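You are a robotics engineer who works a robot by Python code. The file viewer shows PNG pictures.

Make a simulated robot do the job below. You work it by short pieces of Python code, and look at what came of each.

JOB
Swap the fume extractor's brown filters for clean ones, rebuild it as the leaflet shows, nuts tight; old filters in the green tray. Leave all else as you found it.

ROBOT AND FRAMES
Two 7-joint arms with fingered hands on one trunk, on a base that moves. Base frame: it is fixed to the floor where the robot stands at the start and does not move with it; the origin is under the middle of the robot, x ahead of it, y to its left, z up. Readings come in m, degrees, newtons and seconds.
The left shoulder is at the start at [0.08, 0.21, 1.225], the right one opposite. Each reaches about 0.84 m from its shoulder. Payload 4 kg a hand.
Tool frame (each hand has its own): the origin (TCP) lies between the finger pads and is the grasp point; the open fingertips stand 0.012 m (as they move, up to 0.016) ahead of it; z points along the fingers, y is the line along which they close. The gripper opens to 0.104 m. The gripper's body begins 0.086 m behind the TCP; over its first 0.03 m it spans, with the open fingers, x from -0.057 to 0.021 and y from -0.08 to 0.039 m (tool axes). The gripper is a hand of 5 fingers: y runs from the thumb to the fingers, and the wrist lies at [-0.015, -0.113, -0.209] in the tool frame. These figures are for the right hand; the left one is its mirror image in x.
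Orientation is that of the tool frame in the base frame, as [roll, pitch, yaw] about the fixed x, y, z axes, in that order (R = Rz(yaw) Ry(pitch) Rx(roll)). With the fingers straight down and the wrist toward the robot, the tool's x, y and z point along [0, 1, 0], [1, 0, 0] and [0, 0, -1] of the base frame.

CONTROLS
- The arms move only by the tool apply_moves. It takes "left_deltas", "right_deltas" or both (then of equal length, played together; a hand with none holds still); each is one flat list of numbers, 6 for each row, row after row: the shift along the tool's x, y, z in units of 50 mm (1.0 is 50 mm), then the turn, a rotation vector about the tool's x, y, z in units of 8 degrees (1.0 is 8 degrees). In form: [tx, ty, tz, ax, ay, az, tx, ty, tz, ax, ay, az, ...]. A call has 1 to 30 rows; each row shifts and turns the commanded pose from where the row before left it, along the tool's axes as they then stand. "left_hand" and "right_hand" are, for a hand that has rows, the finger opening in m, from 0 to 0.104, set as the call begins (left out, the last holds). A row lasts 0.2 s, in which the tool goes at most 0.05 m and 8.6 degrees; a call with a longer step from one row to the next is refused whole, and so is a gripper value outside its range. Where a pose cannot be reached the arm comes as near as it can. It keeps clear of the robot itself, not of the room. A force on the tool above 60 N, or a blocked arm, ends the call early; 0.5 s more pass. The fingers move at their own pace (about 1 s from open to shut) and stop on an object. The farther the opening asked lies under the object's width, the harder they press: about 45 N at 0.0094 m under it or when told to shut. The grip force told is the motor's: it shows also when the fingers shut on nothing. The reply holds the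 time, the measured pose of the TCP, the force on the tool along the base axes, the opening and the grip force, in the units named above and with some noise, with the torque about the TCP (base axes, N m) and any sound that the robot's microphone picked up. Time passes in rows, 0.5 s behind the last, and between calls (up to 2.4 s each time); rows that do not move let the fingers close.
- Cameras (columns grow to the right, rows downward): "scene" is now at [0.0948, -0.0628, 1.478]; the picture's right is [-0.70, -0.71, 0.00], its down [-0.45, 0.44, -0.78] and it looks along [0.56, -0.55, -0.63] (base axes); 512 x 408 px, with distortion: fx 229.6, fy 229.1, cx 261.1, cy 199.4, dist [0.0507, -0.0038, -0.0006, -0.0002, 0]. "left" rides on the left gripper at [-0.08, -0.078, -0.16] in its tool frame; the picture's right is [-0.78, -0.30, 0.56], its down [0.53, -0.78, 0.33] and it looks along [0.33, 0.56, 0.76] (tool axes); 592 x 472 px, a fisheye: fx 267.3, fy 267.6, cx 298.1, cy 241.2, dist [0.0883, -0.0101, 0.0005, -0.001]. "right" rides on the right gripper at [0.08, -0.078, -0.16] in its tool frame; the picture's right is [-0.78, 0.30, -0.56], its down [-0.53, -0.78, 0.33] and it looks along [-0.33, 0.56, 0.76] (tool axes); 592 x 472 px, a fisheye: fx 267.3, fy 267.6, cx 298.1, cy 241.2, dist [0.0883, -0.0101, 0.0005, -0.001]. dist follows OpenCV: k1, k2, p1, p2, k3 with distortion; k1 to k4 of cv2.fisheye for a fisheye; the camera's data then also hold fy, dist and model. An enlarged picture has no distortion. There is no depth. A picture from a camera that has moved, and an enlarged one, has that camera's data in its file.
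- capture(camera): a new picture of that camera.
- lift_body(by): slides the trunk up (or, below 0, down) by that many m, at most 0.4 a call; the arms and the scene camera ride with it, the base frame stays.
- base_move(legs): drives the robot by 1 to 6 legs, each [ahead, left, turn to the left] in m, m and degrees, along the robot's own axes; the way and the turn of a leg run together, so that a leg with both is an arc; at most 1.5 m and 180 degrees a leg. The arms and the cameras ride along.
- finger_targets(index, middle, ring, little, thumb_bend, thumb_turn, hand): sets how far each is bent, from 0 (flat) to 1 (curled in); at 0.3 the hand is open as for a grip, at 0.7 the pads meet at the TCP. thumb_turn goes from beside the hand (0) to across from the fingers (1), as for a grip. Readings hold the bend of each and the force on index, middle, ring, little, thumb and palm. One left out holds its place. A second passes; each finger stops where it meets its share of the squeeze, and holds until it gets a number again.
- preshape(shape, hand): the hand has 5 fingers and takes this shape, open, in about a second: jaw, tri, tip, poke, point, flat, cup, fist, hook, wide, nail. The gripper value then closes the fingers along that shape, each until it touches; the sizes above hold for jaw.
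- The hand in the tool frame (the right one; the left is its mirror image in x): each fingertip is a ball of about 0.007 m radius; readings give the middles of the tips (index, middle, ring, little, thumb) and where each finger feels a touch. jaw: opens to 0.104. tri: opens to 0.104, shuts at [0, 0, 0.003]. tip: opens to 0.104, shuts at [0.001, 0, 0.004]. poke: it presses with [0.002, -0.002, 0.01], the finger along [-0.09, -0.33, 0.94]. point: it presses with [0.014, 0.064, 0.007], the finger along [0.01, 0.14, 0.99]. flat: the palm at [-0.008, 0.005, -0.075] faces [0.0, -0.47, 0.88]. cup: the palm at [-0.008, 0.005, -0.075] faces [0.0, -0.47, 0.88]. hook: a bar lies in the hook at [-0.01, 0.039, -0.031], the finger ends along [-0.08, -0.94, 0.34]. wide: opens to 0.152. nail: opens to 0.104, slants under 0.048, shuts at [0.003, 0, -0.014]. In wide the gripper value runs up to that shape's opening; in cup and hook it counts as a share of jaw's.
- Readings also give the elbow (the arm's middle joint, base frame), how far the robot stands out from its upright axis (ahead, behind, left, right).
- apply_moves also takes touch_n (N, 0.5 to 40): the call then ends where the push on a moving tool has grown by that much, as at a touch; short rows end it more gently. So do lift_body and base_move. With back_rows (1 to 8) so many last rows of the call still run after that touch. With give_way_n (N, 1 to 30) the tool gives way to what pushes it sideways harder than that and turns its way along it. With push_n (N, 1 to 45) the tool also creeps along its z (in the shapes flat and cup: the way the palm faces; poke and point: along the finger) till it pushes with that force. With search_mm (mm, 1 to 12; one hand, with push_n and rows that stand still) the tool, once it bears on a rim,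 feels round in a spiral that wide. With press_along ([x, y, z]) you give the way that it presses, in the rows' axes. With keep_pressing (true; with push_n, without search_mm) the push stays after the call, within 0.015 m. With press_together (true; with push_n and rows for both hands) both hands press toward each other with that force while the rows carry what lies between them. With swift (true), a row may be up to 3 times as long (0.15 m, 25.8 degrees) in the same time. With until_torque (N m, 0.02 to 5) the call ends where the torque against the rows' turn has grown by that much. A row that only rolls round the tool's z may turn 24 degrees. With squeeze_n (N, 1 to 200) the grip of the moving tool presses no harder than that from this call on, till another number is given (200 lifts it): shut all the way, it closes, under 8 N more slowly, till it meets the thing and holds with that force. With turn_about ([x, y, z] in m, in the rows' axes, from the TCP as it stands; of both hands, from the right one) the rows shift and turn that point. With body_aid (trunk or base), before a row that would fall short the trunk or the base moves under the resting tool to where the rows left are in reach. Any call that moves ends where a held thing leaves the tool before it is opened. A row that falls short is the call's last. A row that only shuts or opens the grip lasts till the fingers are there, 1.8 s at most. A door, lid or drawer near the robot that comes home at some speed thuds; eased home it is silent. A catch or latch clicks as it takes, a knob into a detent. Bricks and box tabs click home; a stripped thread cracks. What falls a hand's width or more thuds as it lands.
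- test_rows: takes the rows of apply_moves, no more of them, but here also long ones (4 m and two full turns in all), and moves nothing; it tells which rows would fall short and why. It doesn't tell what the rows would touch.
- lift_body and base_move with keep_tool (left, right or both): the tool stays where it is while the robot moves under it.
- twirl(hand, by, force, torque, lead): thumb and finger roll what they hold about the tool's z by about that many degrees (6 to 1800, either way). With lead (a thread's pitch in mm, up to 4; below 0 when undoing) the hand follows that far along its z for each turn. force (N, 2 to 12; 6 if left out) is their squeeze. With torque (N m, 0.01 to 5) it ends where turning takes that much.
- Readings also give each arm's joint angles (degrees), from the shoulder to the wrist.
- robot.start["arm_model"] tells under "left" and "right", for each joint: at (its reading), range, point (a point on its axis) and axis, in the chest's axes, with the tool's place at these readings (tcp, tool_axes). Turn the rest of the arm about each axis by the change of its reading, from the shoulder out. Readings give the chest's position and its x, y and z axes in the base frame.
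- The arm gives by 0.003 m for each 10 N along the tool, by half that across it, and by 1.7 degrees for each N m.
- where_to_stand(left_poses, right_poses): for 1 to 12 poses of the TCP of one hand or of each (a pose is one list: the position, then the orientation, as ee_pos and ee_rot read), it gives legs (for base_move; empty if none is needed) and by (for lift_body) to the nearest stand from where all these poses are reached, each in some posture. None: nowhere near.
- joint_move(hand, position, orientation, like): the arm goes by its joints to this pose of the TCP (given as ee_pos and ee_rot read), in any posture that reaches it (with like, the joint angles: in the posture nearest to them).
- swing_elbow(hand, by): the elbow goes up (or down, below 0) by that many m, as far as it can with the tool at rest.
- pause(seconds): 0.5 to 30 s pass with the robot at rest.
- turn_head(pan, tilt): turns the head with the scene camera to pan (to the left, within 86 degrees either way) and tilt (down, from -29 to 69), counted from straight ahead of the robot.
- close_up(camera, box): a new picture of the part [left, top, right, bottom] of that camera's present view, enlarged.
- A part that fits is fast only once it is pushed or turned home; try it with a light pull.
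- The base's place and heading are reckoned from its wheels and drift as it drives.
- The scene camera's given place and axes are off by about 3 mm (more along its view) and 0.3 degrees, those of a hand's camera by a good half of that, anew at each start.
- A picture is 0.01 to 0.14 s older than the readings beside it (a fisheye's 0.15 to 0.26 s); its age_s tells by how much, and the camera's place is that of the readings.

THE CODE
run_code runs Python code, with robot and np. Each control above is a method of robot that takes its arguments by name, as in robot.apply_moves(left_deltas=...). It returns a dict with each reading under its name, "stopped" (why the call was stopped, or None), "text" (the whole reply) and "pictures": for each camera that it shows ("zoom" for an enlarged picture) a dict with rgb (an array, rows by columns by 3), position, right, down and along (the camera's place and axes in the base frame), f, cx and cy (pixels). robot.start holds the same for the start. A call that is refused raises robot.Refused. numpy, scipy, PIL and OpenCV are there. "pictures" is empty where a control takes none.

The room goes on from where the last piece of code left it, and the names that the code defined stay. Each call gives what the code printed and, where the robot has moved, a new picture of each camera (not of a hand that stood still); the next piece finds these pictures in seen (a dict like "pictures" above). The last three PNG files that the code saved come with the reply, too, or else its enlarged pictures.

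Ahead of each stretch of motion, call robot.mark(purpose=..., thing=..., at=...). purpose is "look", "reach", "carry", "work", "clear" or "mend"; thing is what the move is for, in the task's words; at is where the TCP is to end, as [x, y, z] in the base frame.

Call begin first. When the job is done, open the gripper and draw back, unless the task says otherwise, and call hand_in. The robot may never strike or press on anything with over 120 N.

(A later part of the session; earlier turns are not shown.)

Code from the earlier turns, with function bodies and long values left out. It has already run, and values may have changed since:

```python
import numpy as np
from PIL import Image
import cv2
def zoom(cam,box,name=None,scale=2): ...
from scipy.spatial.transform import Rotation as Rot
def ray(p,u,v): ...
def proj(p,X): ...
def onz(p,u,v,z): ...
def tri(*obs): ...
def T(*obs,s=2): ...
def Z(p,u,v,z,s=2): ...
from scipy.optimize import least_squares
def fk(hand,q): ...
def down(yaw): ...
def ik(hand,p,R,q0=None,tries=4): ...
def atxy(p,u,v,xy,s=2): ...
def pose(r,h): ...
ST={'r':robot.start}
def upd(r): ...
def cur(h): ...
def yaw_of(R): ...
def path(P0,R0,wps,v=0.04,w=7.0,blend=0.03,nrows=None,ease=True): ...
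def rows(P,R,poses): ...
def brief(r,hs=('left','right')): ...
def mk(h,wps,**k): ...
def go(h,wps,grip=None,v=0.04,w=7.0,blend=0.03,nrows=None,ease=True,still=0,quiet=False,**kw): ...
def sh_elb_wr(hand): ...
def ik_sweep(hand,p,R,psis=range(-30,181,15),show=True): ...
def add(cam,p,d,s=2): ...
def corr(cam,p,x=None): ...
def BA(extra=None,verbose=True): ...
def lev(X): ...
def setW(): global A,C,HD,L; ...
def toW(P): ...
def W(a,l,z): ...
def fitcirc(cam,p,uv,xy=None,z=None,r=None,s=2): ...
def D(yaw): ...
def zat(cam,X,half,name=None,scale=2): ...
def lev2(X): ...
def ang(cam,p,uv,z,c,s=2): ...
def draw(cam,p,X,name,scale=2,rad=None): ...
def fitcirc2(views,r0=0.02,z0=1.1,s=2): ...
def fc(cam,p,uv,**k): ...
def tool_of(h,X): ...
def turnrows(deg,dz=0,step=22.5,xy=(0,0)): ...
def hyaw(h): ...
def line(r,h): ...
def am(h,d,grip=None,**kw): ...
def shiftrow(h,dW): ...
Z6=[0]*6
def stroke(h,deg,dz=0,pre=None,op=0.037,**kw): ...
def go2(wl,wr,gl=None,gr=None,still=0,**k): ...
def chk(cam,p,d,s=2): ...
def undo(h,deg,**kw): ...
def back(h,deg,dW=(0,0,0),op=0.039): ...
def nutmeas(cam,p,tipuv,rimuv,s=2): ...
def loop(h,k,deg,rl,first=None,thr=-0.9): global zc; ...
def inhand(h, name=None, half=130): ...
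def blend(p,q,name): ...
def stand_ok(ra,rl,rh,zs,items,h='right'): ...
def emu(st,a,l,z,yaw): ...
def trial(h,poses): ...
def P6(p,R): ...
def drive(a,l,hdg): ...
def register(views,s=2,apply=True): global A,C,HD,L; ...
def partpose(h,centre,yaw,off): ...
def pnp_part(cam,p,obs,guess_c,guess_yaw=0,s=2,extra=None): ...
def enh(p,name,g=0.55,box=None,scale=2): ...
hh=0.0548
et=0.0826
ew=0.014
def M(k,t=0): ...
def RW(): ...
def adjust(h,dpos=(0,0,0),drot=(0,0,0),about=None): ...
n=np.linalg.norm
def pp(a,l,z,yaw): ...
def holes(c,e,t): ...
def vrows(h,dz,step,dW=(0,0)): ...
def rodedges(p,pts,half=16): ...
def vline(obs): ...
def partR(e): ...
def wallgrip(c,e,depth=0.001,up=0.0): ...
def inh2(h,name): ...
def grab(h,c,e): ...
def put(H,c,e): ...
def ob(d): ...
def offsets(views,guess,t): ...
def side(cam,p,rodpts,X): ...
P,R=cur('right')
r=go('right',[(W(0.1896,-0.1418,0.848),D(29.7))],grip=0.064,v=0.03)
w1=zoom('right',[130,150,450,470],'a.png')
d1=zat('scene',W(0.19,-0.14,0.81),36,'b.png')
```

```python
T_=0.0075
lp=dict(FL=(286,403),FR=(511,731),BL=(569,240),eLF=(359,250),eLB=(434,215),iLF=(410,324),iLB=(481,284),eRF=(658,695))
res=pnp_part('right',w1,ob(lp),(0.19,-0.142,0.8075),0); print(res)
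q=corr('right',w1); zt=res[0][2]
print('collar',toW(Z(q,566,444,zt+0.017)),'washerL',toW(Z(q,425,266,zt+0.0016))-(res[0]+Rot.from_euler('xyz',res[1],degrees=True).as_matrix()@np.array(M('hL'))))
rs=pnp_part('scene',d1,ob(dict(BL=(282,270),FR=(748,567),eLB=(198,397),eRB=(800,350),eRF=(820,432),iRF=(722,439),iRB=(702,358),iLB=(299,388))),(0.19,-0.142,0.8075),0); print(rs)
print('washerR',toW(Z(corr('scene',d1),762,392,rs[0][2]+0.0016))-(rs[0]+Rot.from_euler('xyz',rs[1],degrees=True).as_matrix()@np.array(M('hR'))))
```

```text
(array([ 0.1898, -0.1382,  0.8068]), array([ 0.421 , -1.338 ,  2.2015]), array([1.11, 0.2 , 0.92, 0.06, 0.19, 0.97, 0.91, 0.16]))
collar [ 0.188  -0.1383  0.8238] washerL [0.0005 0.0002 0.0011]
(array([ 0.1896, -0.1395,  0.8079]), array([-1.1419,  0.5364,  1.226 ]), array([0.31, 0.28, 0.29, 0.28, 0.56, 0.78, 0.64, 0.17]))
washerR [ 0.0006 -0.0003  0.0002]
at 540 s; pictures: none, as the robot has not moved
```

```python
r=go('right',[(W(0.1885,-0.139,0.8208),D(31))],v=0.008,still=1)
r=am('right',Z6*2,0.0,squeeze_n=20); print(r['right_grasp_force'],r.get('right_touch'))
w0=zoom('right',[150,160,430,440],'a.png')
robot.mark(purpose='carry',thing='grey lid with the washers',at=W(0,0,1.020).tolist())
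r=am('right',[0,0,-0.03,0,0,0]*2+[0,0,-0.08,0,0,0]*2+[0,0,-0.14,0,0,0]*3); print(r['right_grasp_force'],r.get('right_touch'))
w1=zoom('right',[150,160,430,440],'b.png')
```

```text
t 540.9 stopped: None
  right pos [ 0.6911 -0.7713  0.8215] ('W', array([ 0.1908, -0.1384,  0.8215])) rot [-179.9, -0.1, 102.4] F [-0.5, -0.6, -0.3] T [0.02, 0.03, 0.0] w 0.0657 g 0.1 ff [0.0, 0.0, 0.0, 0.1, 0.0, 0.0] q [35.0, 60.4, -100.7, 56.5, 70.2, -28.8, -1.2]
  note: right joints allow a turn about the tool's z of: [0.0, 0.0]
543.5 W [ 0.1913 -0.1382  0.822 ] yaw 30.8 F [-0.6, -0.8, -0.3] Tz 0.05 w 0.0333 ff [6.5, 7.5, 0.0, 0.0, 13.5, 0.0] 
13.6 [[0.0073, 0.0167, 0.0042], [-0.008, 0.0188, 0.0034], None, None, [-0.001, -0.0239, 0.0032]]
545.3 W [ 0.1892 -0.1377  0.8556] yaw 30.7 F [0.5, 0.9, -1.6] Tz 0.03 w 0.0313 ff [10.0, 10.9, 0.0, 0.1, 19.6, 0.1] 
20.5 [[0.0068, 0.0174, 0.0042], [-0.0072, 0.0179, 0.0044], None, None, [-0.0006, -0.0248, 0.0034]]
at 545 s; pictures: scene, right, a.png, b.png
```

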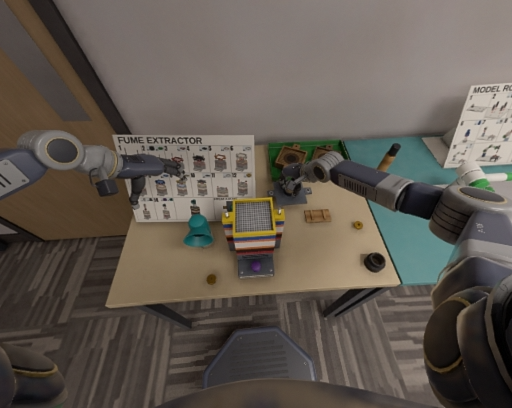

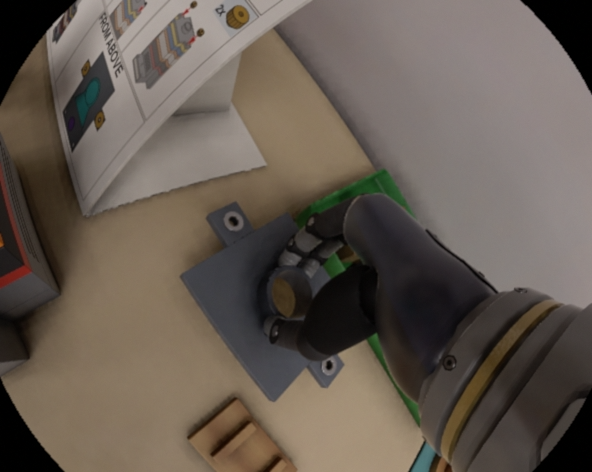

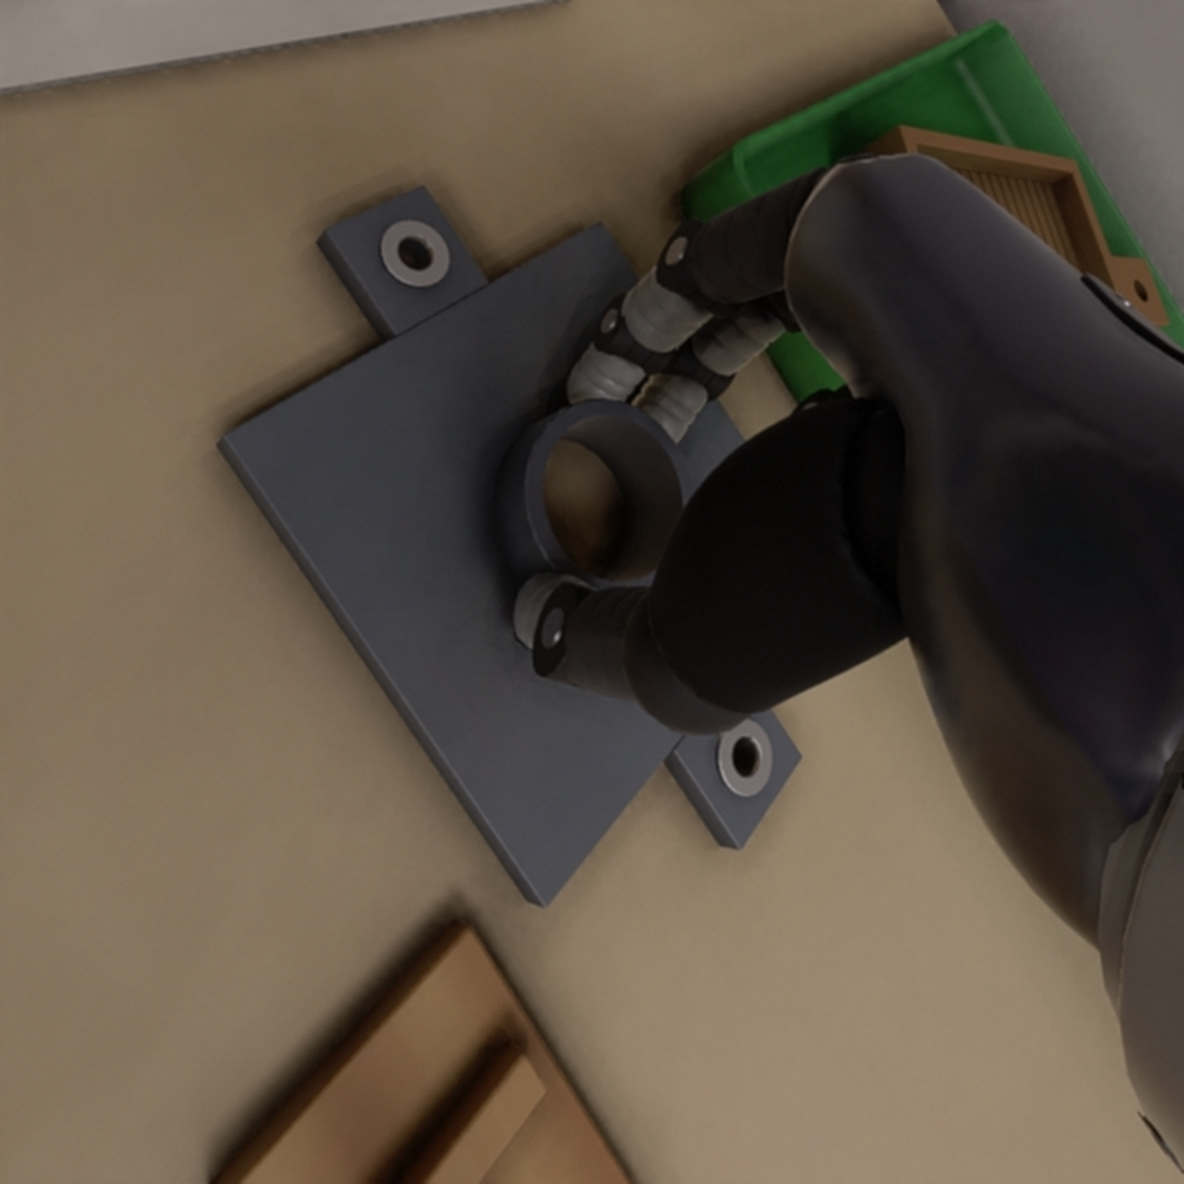

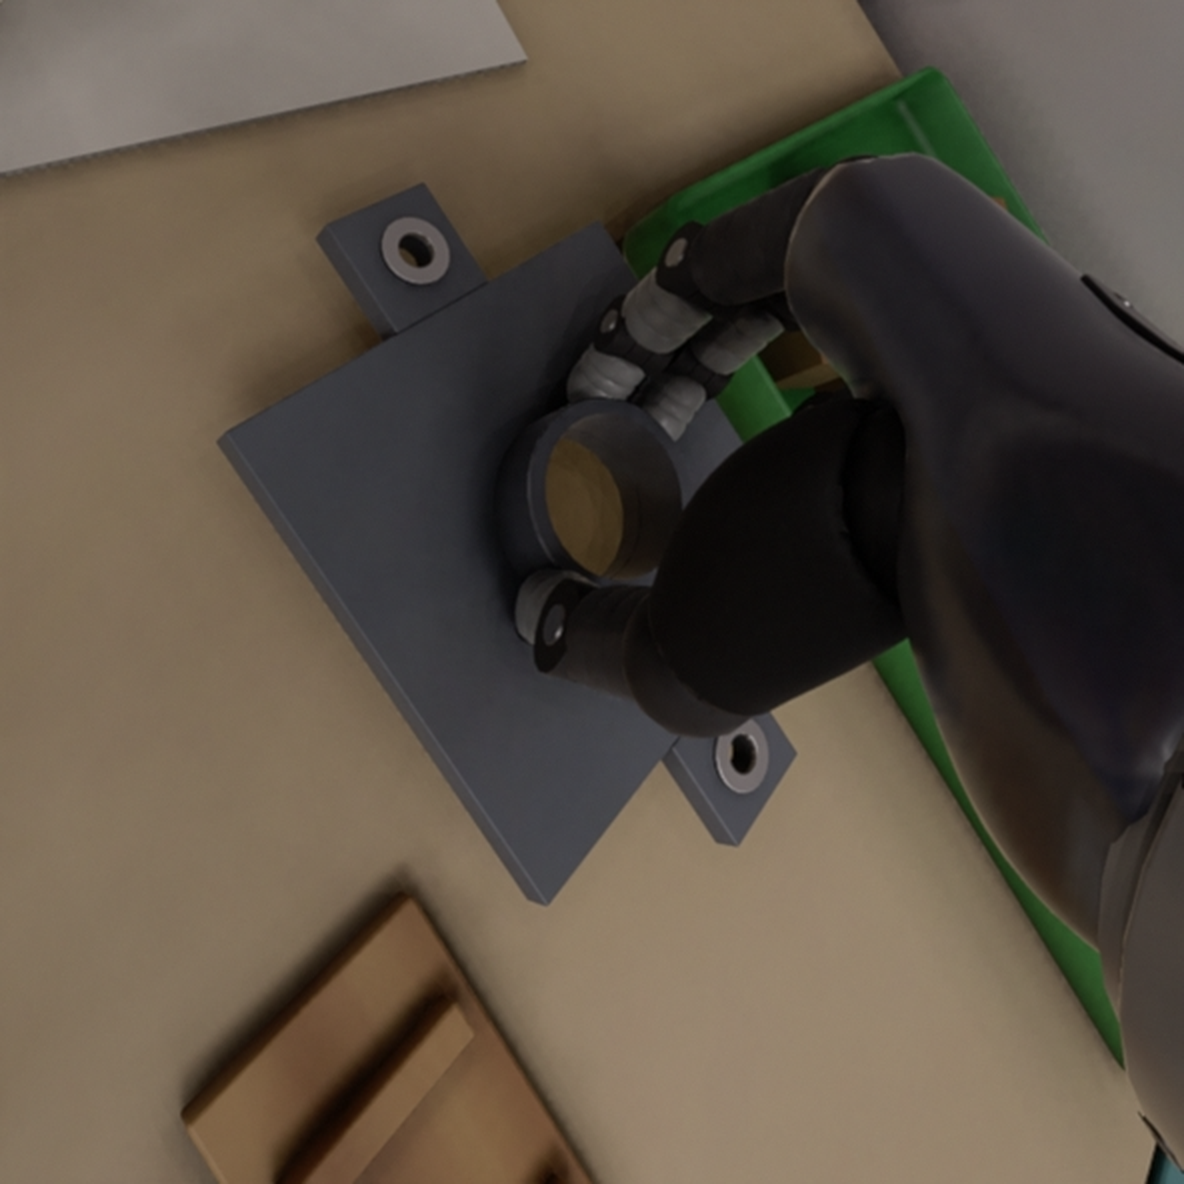

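```python
T_=0.0075
pts=dict(FL=(224,439),FR=(547,906),BL=(602,223),eLF=(322,233),eLB=(425,182),iLF=(398,333),iLB=(486,282),eRF=(737,847),eRB=(797,753))
c,e,res=pnp_part('right',w1,ob(pts),[0.189,-0.138,0.8416],1)
print(c,e,res, toW(cur('right')[0]),hyaw('right'))
w2=zoom('right',[150,160,430,440],'w2.png')
s=robot.capture(camera='scene')['pictures']['scene']
Image.fromarray(s['rgb']).resize((1024,816),Image.LANCZOS).save('s.png')
```

```text
[ 0.1881 -0.1397  0.8412] [1.0521 0.248  3.2538] [0.35 0.27 1.06 0.93 0.61 1.01 0.89 0.12 0.25] [ 0.1892 -0.1377  0.8556] 30.683895447041095
at 545 s; pictures: w2.png, s.png
```

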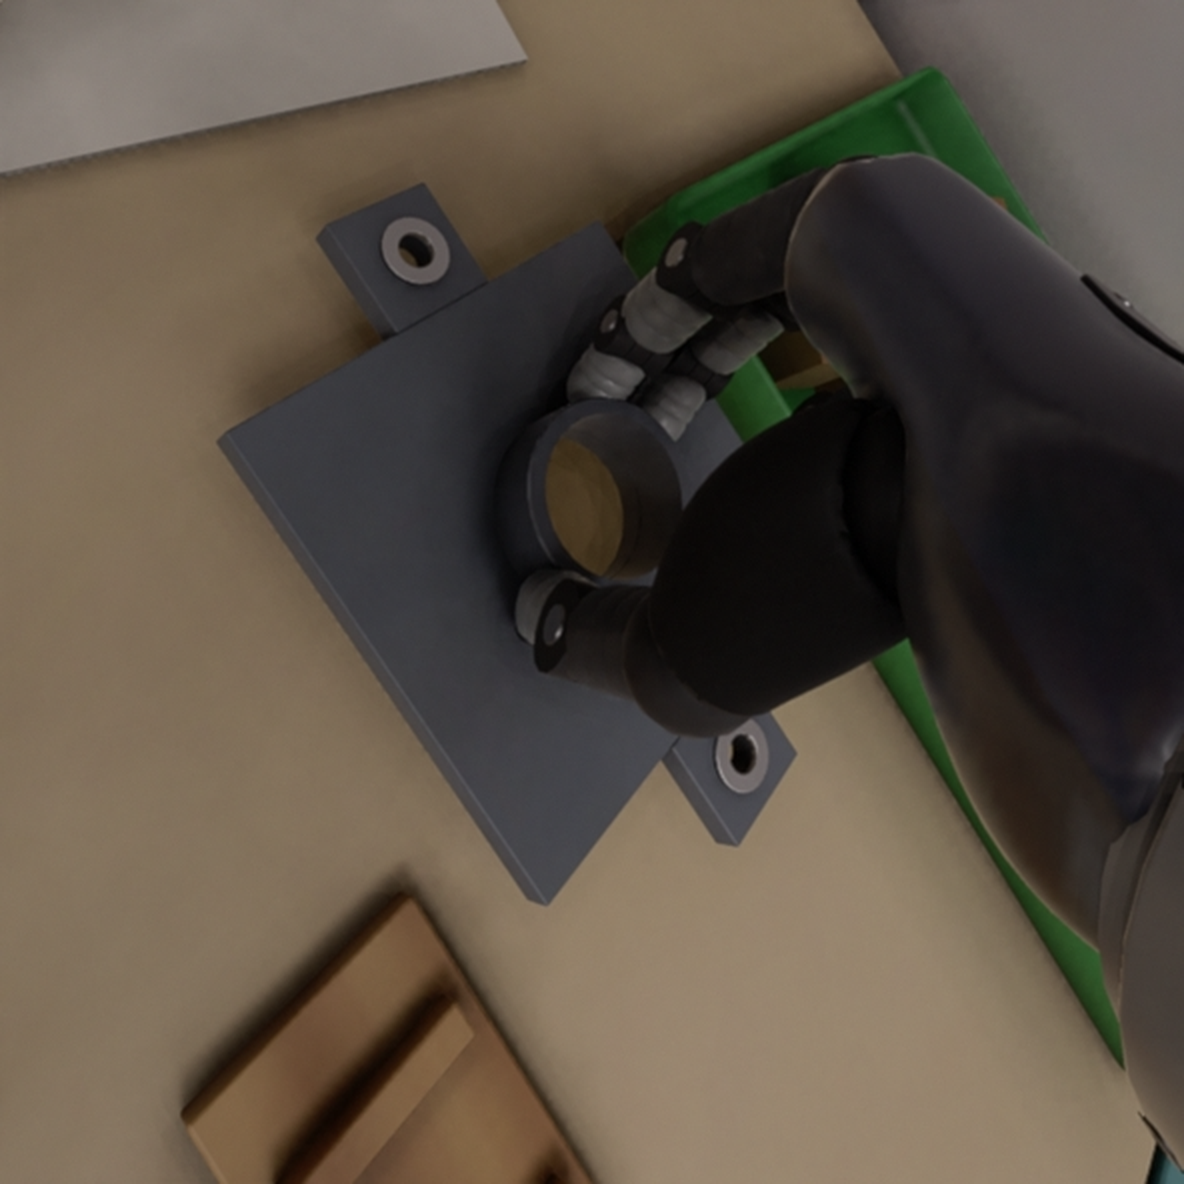

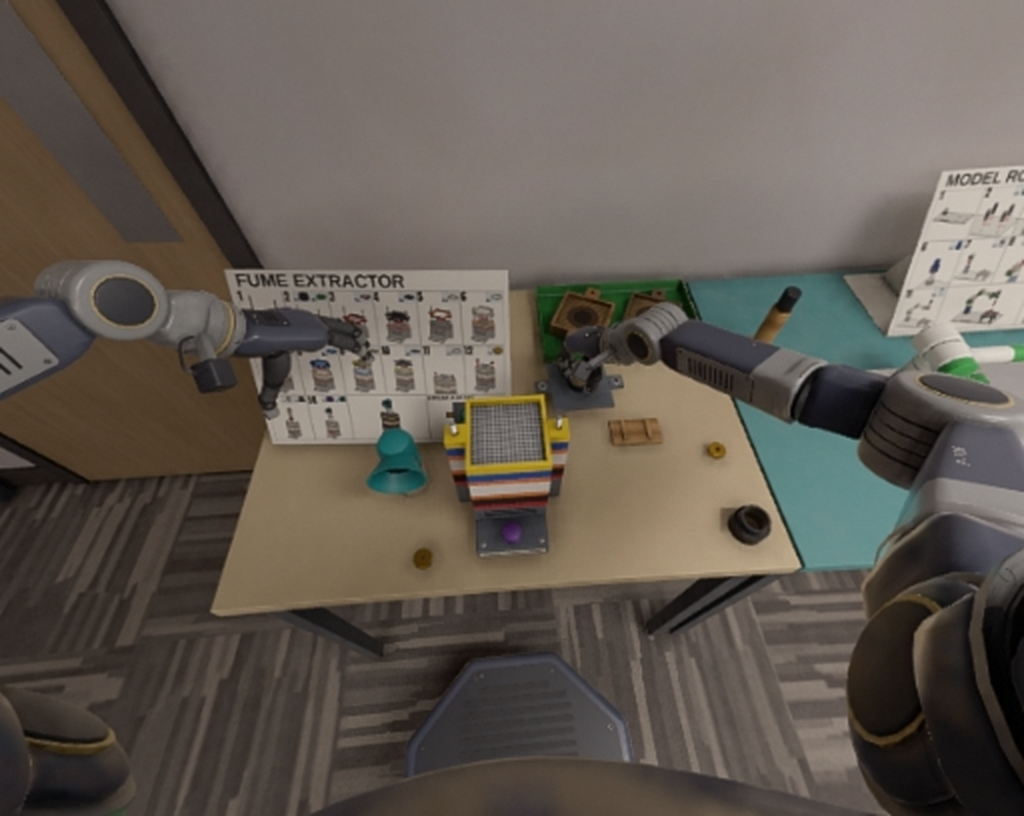

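```python
print(hh,ew,et, {k:w2[k] for k in ('f','cx','cy')}, w2['rgb'].shape)
za=zoom('right',[190,190,300,300],None); enh(za,'za.png',0.6)
zb=zoom('right',[250,300,360,410],None); enh(zb,'zb.png',0.6)
```

```text
0.0548 0.014 0.0826 {'f': 443.6, 'cx': 316.2, 'cy': 158.5} (592, 592, 3)
at 545 s; pictures: za.png, zb.png
```

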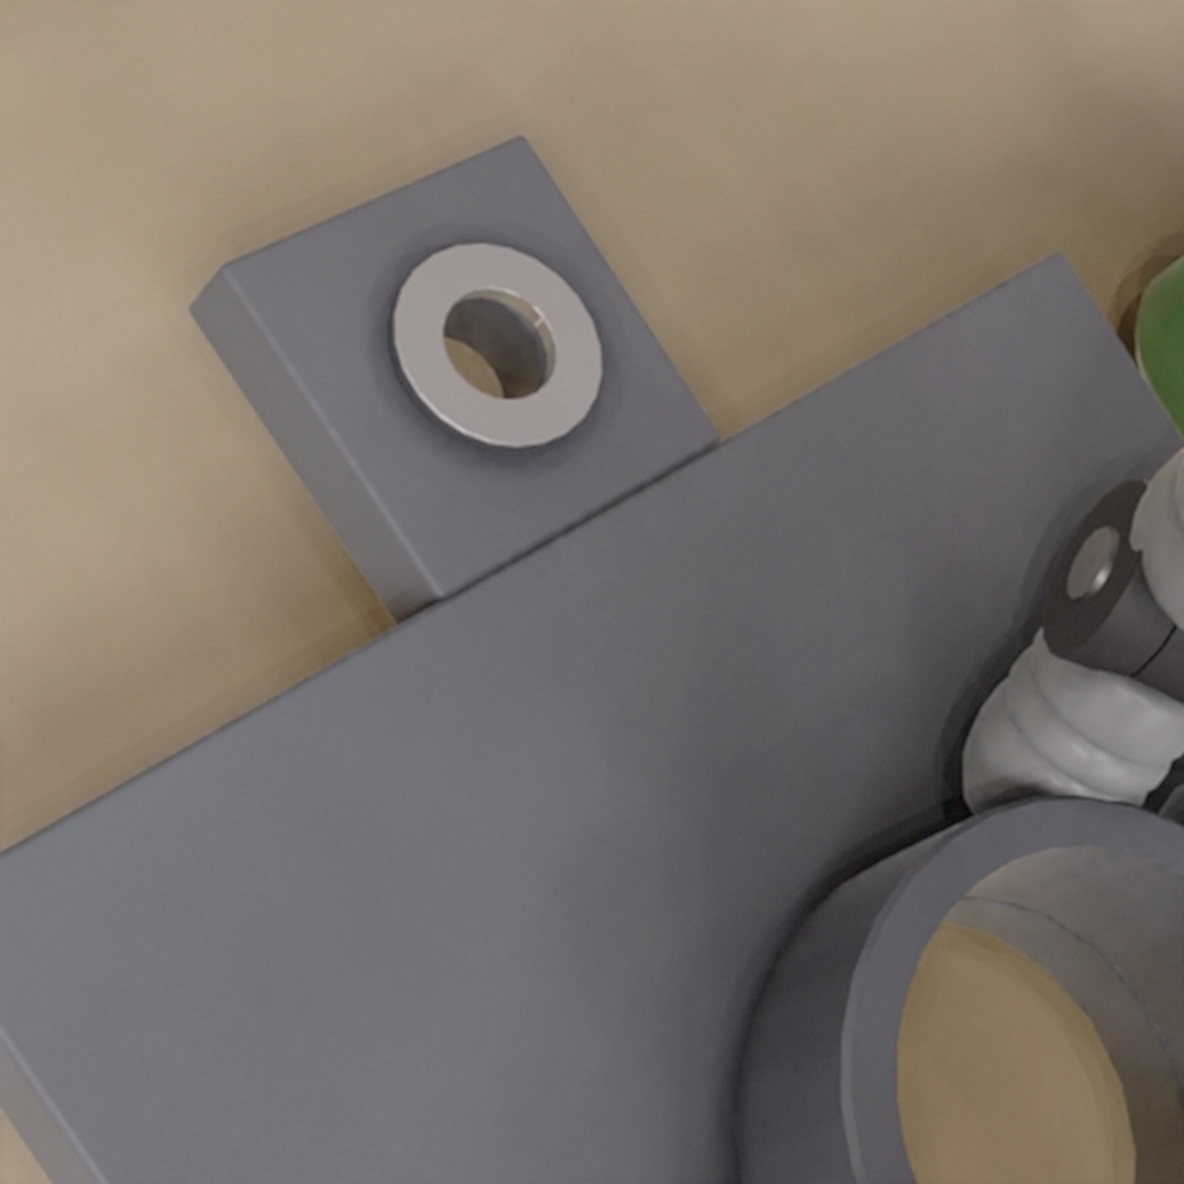

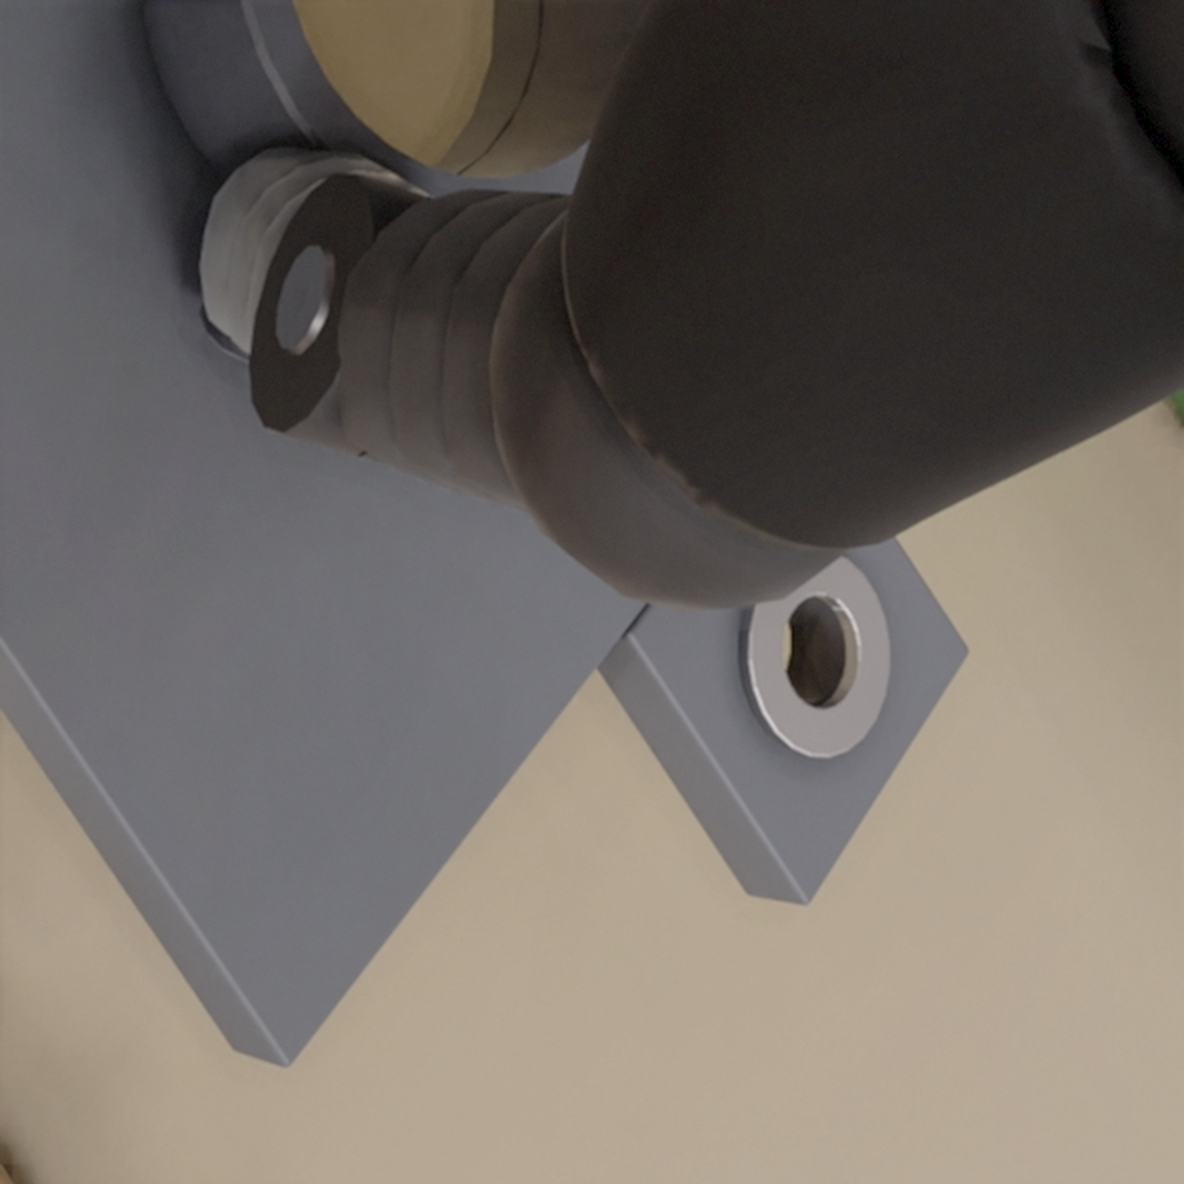

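```python
oa=dict(eLF=(225,267),eLF_=(191,309),eLB=(524,136),iLF=(442,598),iLB=(719,440),BL=(1060,253))
obb=dict(FR=(288,1066),FR_=(233,1049),eRF=(807,904),eRF_=(748,894),eRB=(969,651),iRF=(629,633))
ow=dict(FL=(228,437),FL_=(218,443))
obs=[(ray(corr('right',p),(u+.5)/2-.5,(v+.5)/2-.5),k) for p,d in ((za,oa),(zb,obb),(w2,ow)) for k,(u,v) in d.items()]
def Ml(k,h_,ew_,et_,t_,te):
    b=k.endswith('_'); k=k.rstrip('_'); z=-(t_ if b else 0)
    m={'FL':(-h_,h_,z),'FR':(-h_,-h_,z),'BL':(h_,h_,z),'BR':(h_,-h_,z),'eLF':(-ew_,et_,z),'eLB':(ew_,et_,z),'eRF':(-ew_,-et_,z),'eRB':(ew_,-et_,z),'iLF':(-ew_,h_,z),'iLB':(ew_,h_,z),'iRF':(-ew_,-h_,z),'iRB':(ew_,-h_,z)}[k]
    m=np.array(m,float)
    if k[0] in 'ei' and not b: m[2]-=te
    return m
def f(x):
    Rm=partR(x[3:6]); c=W(*x[:3])
    return np.concatenate([np.cross(c+Rm@Ml(k,x[6],x[7],0.0826,x[8],x[9])-o,d) for (o,d),k in obs])
s_=least_squares(f,np.r_[0.188,-0.139,0.841,0,0,2,0.055,0.014,0.0075,0],x_scale=[1e-3]*3+[.5]*3+[1e-3]*4)
print(np.round(s_.x[:3],4),np.round(s_.x[3:6],2),np.round(s_.x[6:]*1000,2),np.round(n(s_.fun.reshape(-1,3),axis=1)*1000,2))
xl=s_.x
# washers
Rm=partR(xl[3:6]); c=W(*xl[:3])
for p,uv in ((za,[(498,344)]),(zb,[(819,654)])):
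    o,d=ray(corr('right',p),(uv[0][0]+.5)/2-.5,(uv[0][1]+.5)/2-.5)
    o2=Rm.T@(o-c); d2=Rm.T@d; X=o2+d2*(0.0016-xl[9]-o2[2])/d2[2]; print(np.round(X*1000,2))
```

```text
[ 0.1879 -0.1395  0.8416] [1.3  1.08 3.22] [54.66 13.65  7.25 -0.42] [0.04 0.11 0.04 0.51 0.52 0.12 0.11 0.25 0.11 0.09 0.04 0.38 0.58 0.23]
[ 0.52 69.04  2.02]
[ -0.61 -69.38   2.02]
at 545 s; pictures: none, as the robot has not moved
```

```python
a0=np.array(Image.fromarray(w0['rgb']).resize((1184,1184),Image.LANCZOS)); a1=np.array(Image.fromarray(w2['rgb']).resize((1184,1184),Image.LANCZOS))
tiles=[]
for (u,v) in [(228,437),(547,906),(602,223),(400,240),(745,780)]:
    t=[cv2.resize((255*(a[v-70:v+70,u-70:u+70]/255.)**0.6).astype(np.uint8),(280,280),interpolation=cv2.INTER_CUBIC) for a in (a0,a1)]
    for x in t: cv2.drawMarker(x,(140,140),(255,0,255),cv2.MARKER_CROSS,20,1)
    tiles.append(np.vstack(t))
Image.fromarray(np.hstack(tiles)).save('cmp.png')
print(w0['position'],w0['along'],w2['position'],w2['along'], ST['r']['right_ee_rot'])
```

```text
[ 0.5985 -0.7109  0.982 ] [ 0.6136 -0.2056 -0.7624] [ 0.5968 -0.709   1.016 ] [ 0.6148 -0.2057 -0.7615] [-180.0, -0.1, 102.4]
at 545 s; pictures: cmp.png
```

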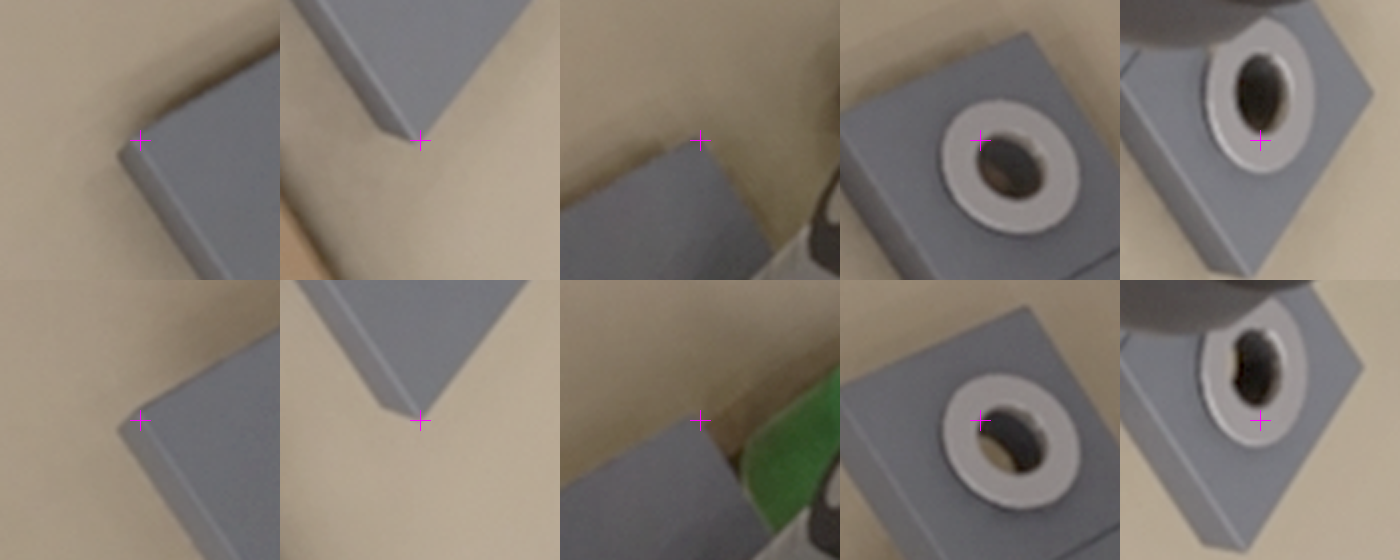

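```python
def track(pa,pb,uv,hw=22):
    A0=cv2.GaussianBlur(np.array(Image.fromarray(pa['rgb']).resize((1184,1184),Image.LANCZOS)).astype(np.float32),(0,0),1.2)
    B0=cv2.GaussianBlur(np.array(Image.fromarray(pb['rgb']).resize((1184,1184),Image.LANCZOS)).astype(np.float32),(0,0),1.2)
    g=lambda X: X[...,2]-X[...,0]*0.9
    u,v=uv; t=g(A0)[v-hw:v+hw+1,u-hw:u+hw+1]; S=g(B0)[v-hw-12:v+hw+13,u-hw-12:u+hw+13]
    m=cv2.matchTemplate(S,t,cv2.TM_CCOEFF_NORMED); j,i=np.unravel_index(m.argmax(),m.shape)
    sub=lambda a,b,c:(a-c)/(2*(a-2*b+c))
    return (u+i-12+sub(m[j,i-1],m[j,i],m[j,i+1]),v+j-12+sub(m[j-1,i],m[j,i],m[j+1,i]))
mod=lambda k: Ml(k,xl[6],xl[7],0.0826,xl[8],xl[9])
keys=['FL','FR','BL','eLF','eLB','eRF','eRB']
q=corr('right',w2)
uv2={k:(proj(q,c+Rm@mod(k))[0]+.5)*2-.5 for k in keys}
uv0={}
for k in keys:
    i=tuple(int(round(x)) for x in uv2[k]); t=track(w2,w0,i); uv0[k]=tuple(np.array(t)-i+uv2[k]); print(k,np.round(uv2[k],1),np.round(np.array(t)-i,1))
print(pnp_part('right',w0,[(mod(k),uv0[k]) for k in keys],[0.189,-0.138,0.81],1))
print(pnp_part('right',w2,[(mod(k),tuple(uv2[k])) for k in keys],[0.189,-0.138,0.84],1))
```

```text
FL [225.8 434.8] [-0.2  1.2]
FR [547.2 906.6] [-0.7  1.8]
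BL [598.7 220.3] [1.8 1. ]
eLF [327.  225.3] [0.5 3. ]
eLB [424.3 182.5] [0.3 2.5]
eRF [738.6 846.5] [3.8 3.1]
eRB [797.4 753.9] [5.2 2.7]
(array([ 0.1899, -0.1411,  0.8077]), array([0.2883, 0.2633, 2.9385]), array([0.05, 0.1 , 0.07, 0.09, 0.04, 0.05, 0.02]))
(array([ 0.1879, -0.1395,  0.8416]), array([1.2986, 1.0778, 3.2217]), array([0., 0., 0., 0., 0., 0., 0.]))
at 545 s; pictures: none, as the robot has not moved
```

```python
Hl=grab('right',xl[:3],(1.0,0.8,3.2))
Ph,Rh=put(Hl,(0,0,1.040),(0,0,0.45))
print(toW(Ph))
wps=[(W(0.165,-0.138,1.00),Rh),(W(0.11,-0.11,1.075),Rh),(Ph+[0,0,0.014],Rh),(Ph,Rh)]
print(trial('right',wps))
robot.mark(purpose='carry',thing='lid with washers',at=[float(x) for x in Ph])
r=go('right',wps,v=0.024,blend=0.04,still=1)
h1=zoom('right',[150,160,430,440],'h1.png')
hl=zat('left',W(0,0,1.03),75,'hl.png')
hs=zat('scene',W(0,0,1.03),45,'hs.png')
```

```text
[0.0012 0.0019 1.0539]
every row is in reach
right 
t 550.2 stopped: None
  right pos [ 0.5559 -0.5797  1.0535] ('W', array([0.0023, 0.0011, 1.0535])) rot [179.6, 1.1, 99.8] F [-0.5, 0.8, -1.4] T [0.01, -0.01, -0.02] w 0.0304 g 19.8 ff [9.1, 10.4, 0.0, 0.1, 19.1, 0.0] q [29.9, 84.7, -94.1, 116.6, 49.1, -72.2, 65.8]
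  note: right joints allow a turn about the tool's z of: [120.0, -210.0]
at 550 s; pictures: scene, right, h1.png, hl.png, hs.png
```

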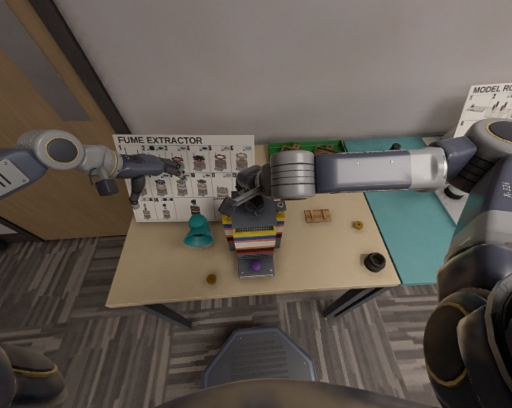

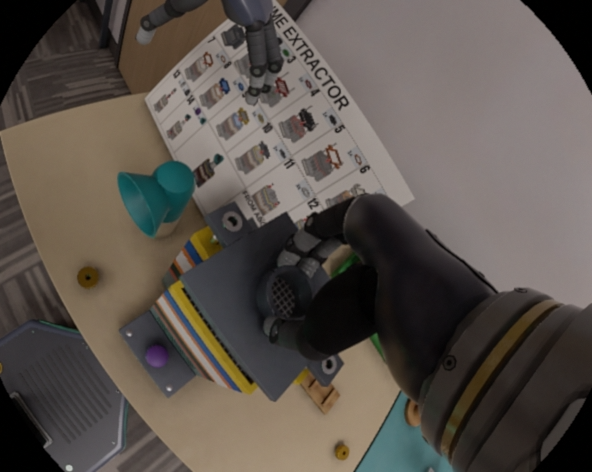

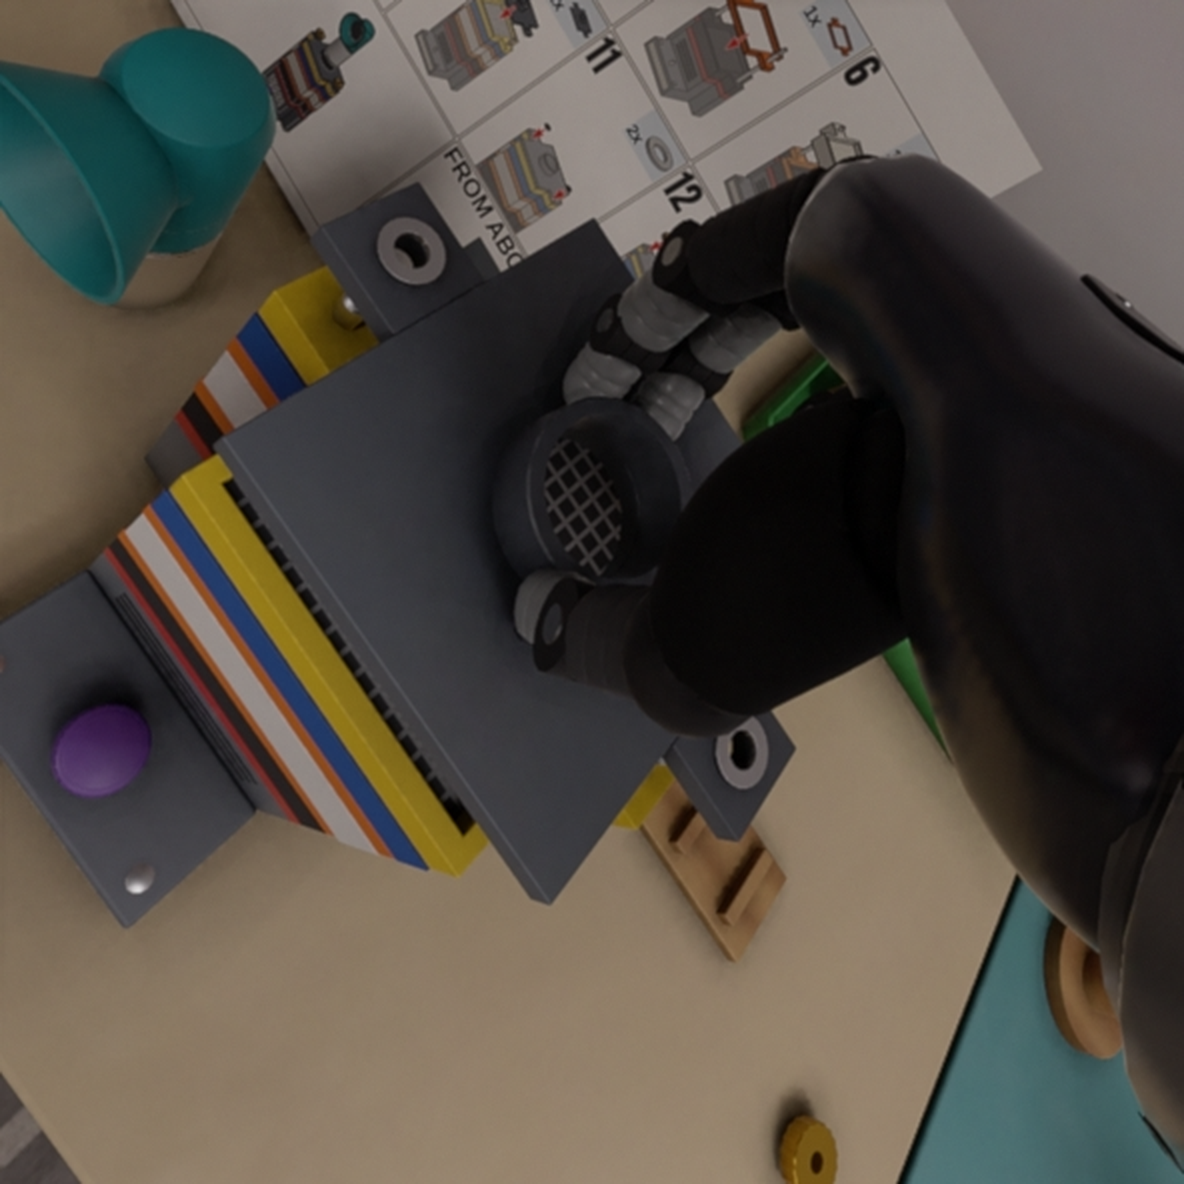

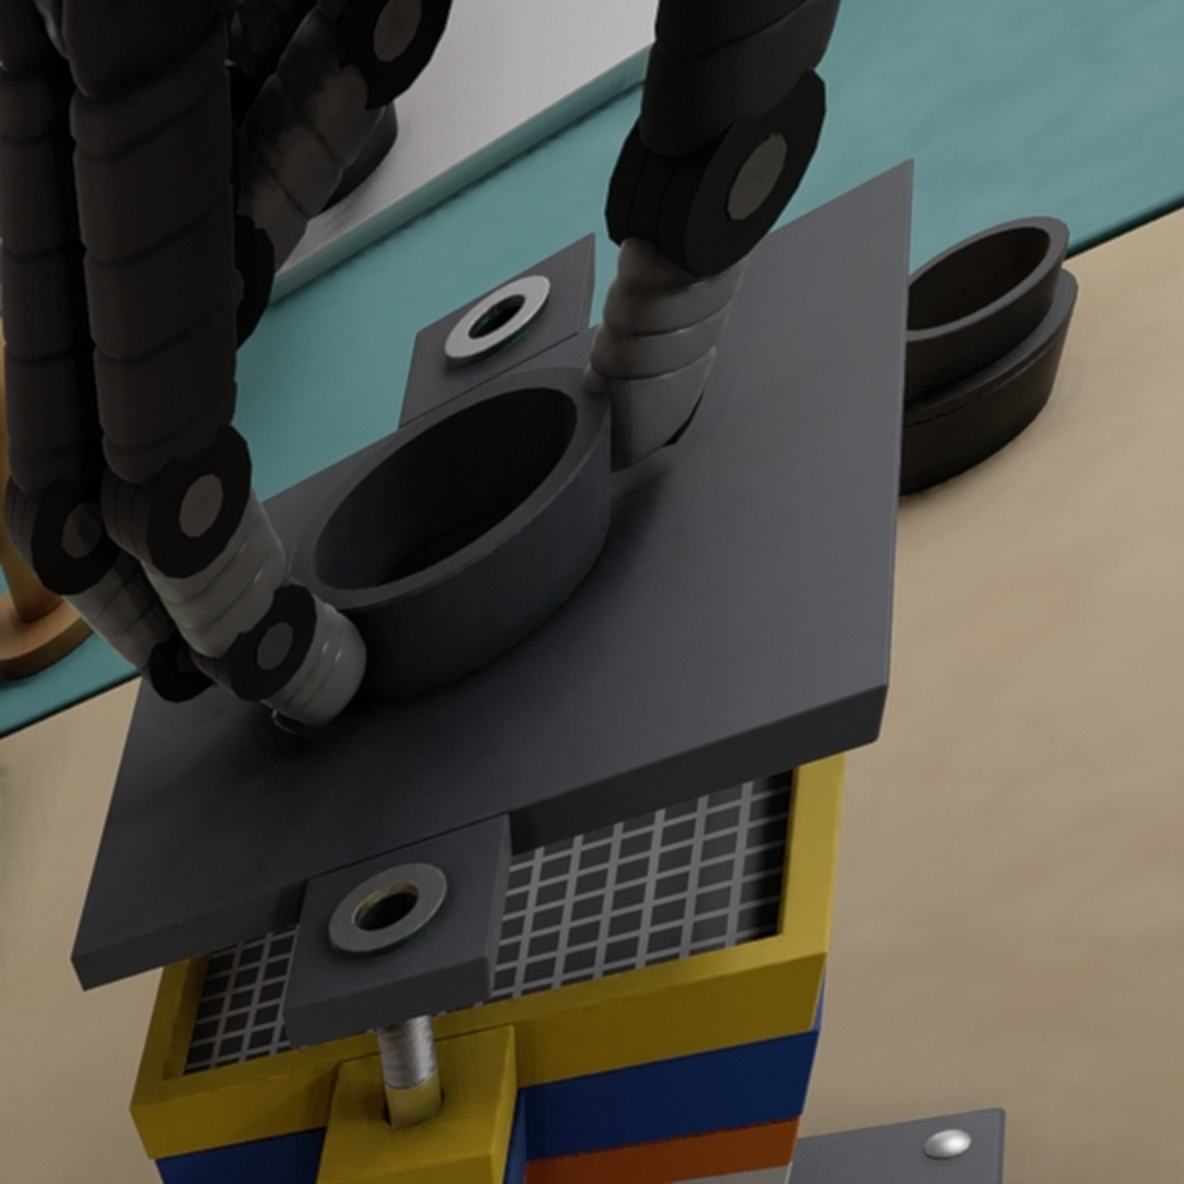

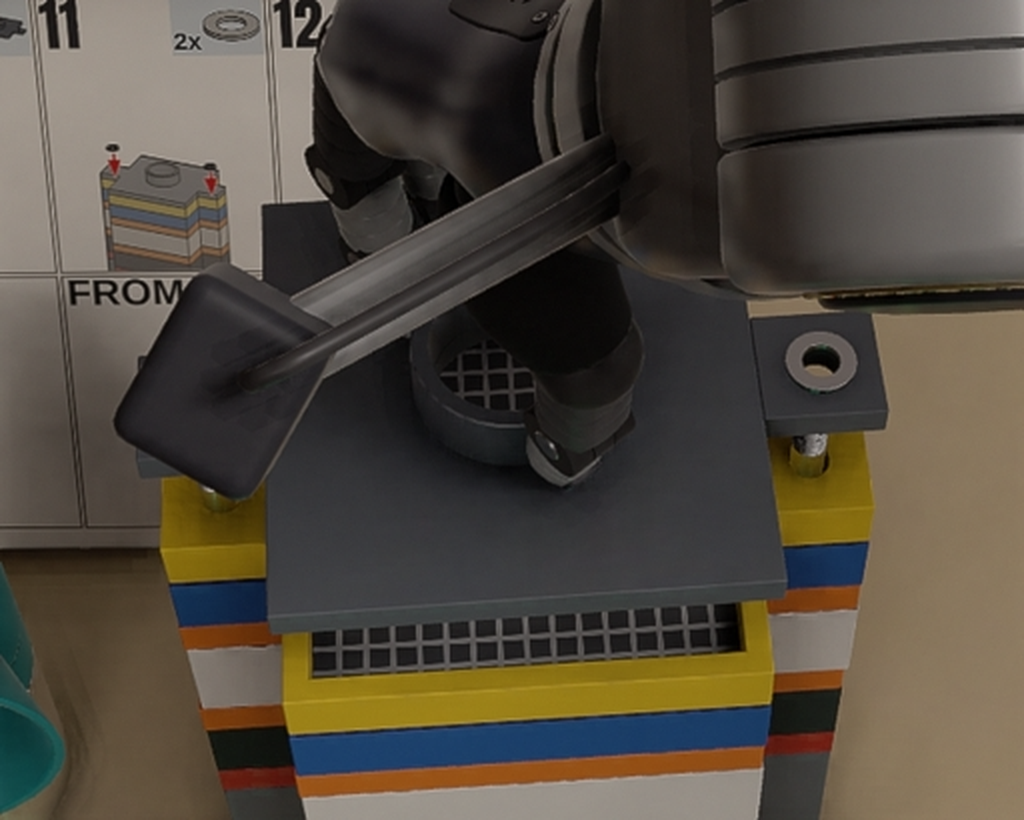

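```python
hh0,ew0,et0=hh,ew,et
hh,ew=0.05466,0.01365; T_=0.00725
g_=[0,0,1.04]
vl=('left',hl,dict(FL=(887,685),FR=(912,159),BL=(73,956),eLF=(487,957),eLB=(286,1008),iLF=(508,814),iLB=(308,879),eRF=(593,234),eRB=(417,331),FL_=(879,739),BL_=(85,990)),{'hL':[(405,1030),(405,1030)]})
vs=('scene',hs,dict(FL=(269,616),FR=(784,579),BL=(263,205),eRF=(887,412),eRB=(871,314),iRF=(766,418),iRB=(752,319)),{'hR':[(811,445),(811,445)],'hL':[(218,500),(218,500)]})
vr=('right',h1,dict(FL=(225,437),FR=(549,903),BL=(594,219),eLF=(322,227),eLB=(419,184),eRF=(737,840),eRB=(795,747)),{'hL':[(350,307),(350,307)]})
offsets([vl,vs,vr],g_,0.007)
z1=zat('left',W(0,0.069,1.025),22); enh(z1,'z1.png',0.6)
z2=zat('right',W(0,0.069,1.028),35); enh(z2,'z2.png',0.6)
z3=zat('scene',W(0,-0.069,1.025),14); enh(z3,'z3.png',0.6)
```

```text
left [  -0.1   -0.2 1040.1] [0.78 0.44 1.41] res 0.5
    hL [-0.97 -0.22] -0.57
scene [   1.6   -0.6 1037.5] [0.71 1.1  1.25] res 0.67
    hR [-0.22 -0.98] 0.53
    hL [ 0.21 -0.98] -1.15
right [   0.6   -0.5 1035.5] [0.43 0.36 1.14] res 0.15
    hL [ 0.28 -0.96] -0.82
move a,l (mm), yaw [-3.55  1.1  -3.24] res [-0.01  0.14 -0.14  0.  ]
at 550 s; pictures: z1.png, z2.png, z3.png
```

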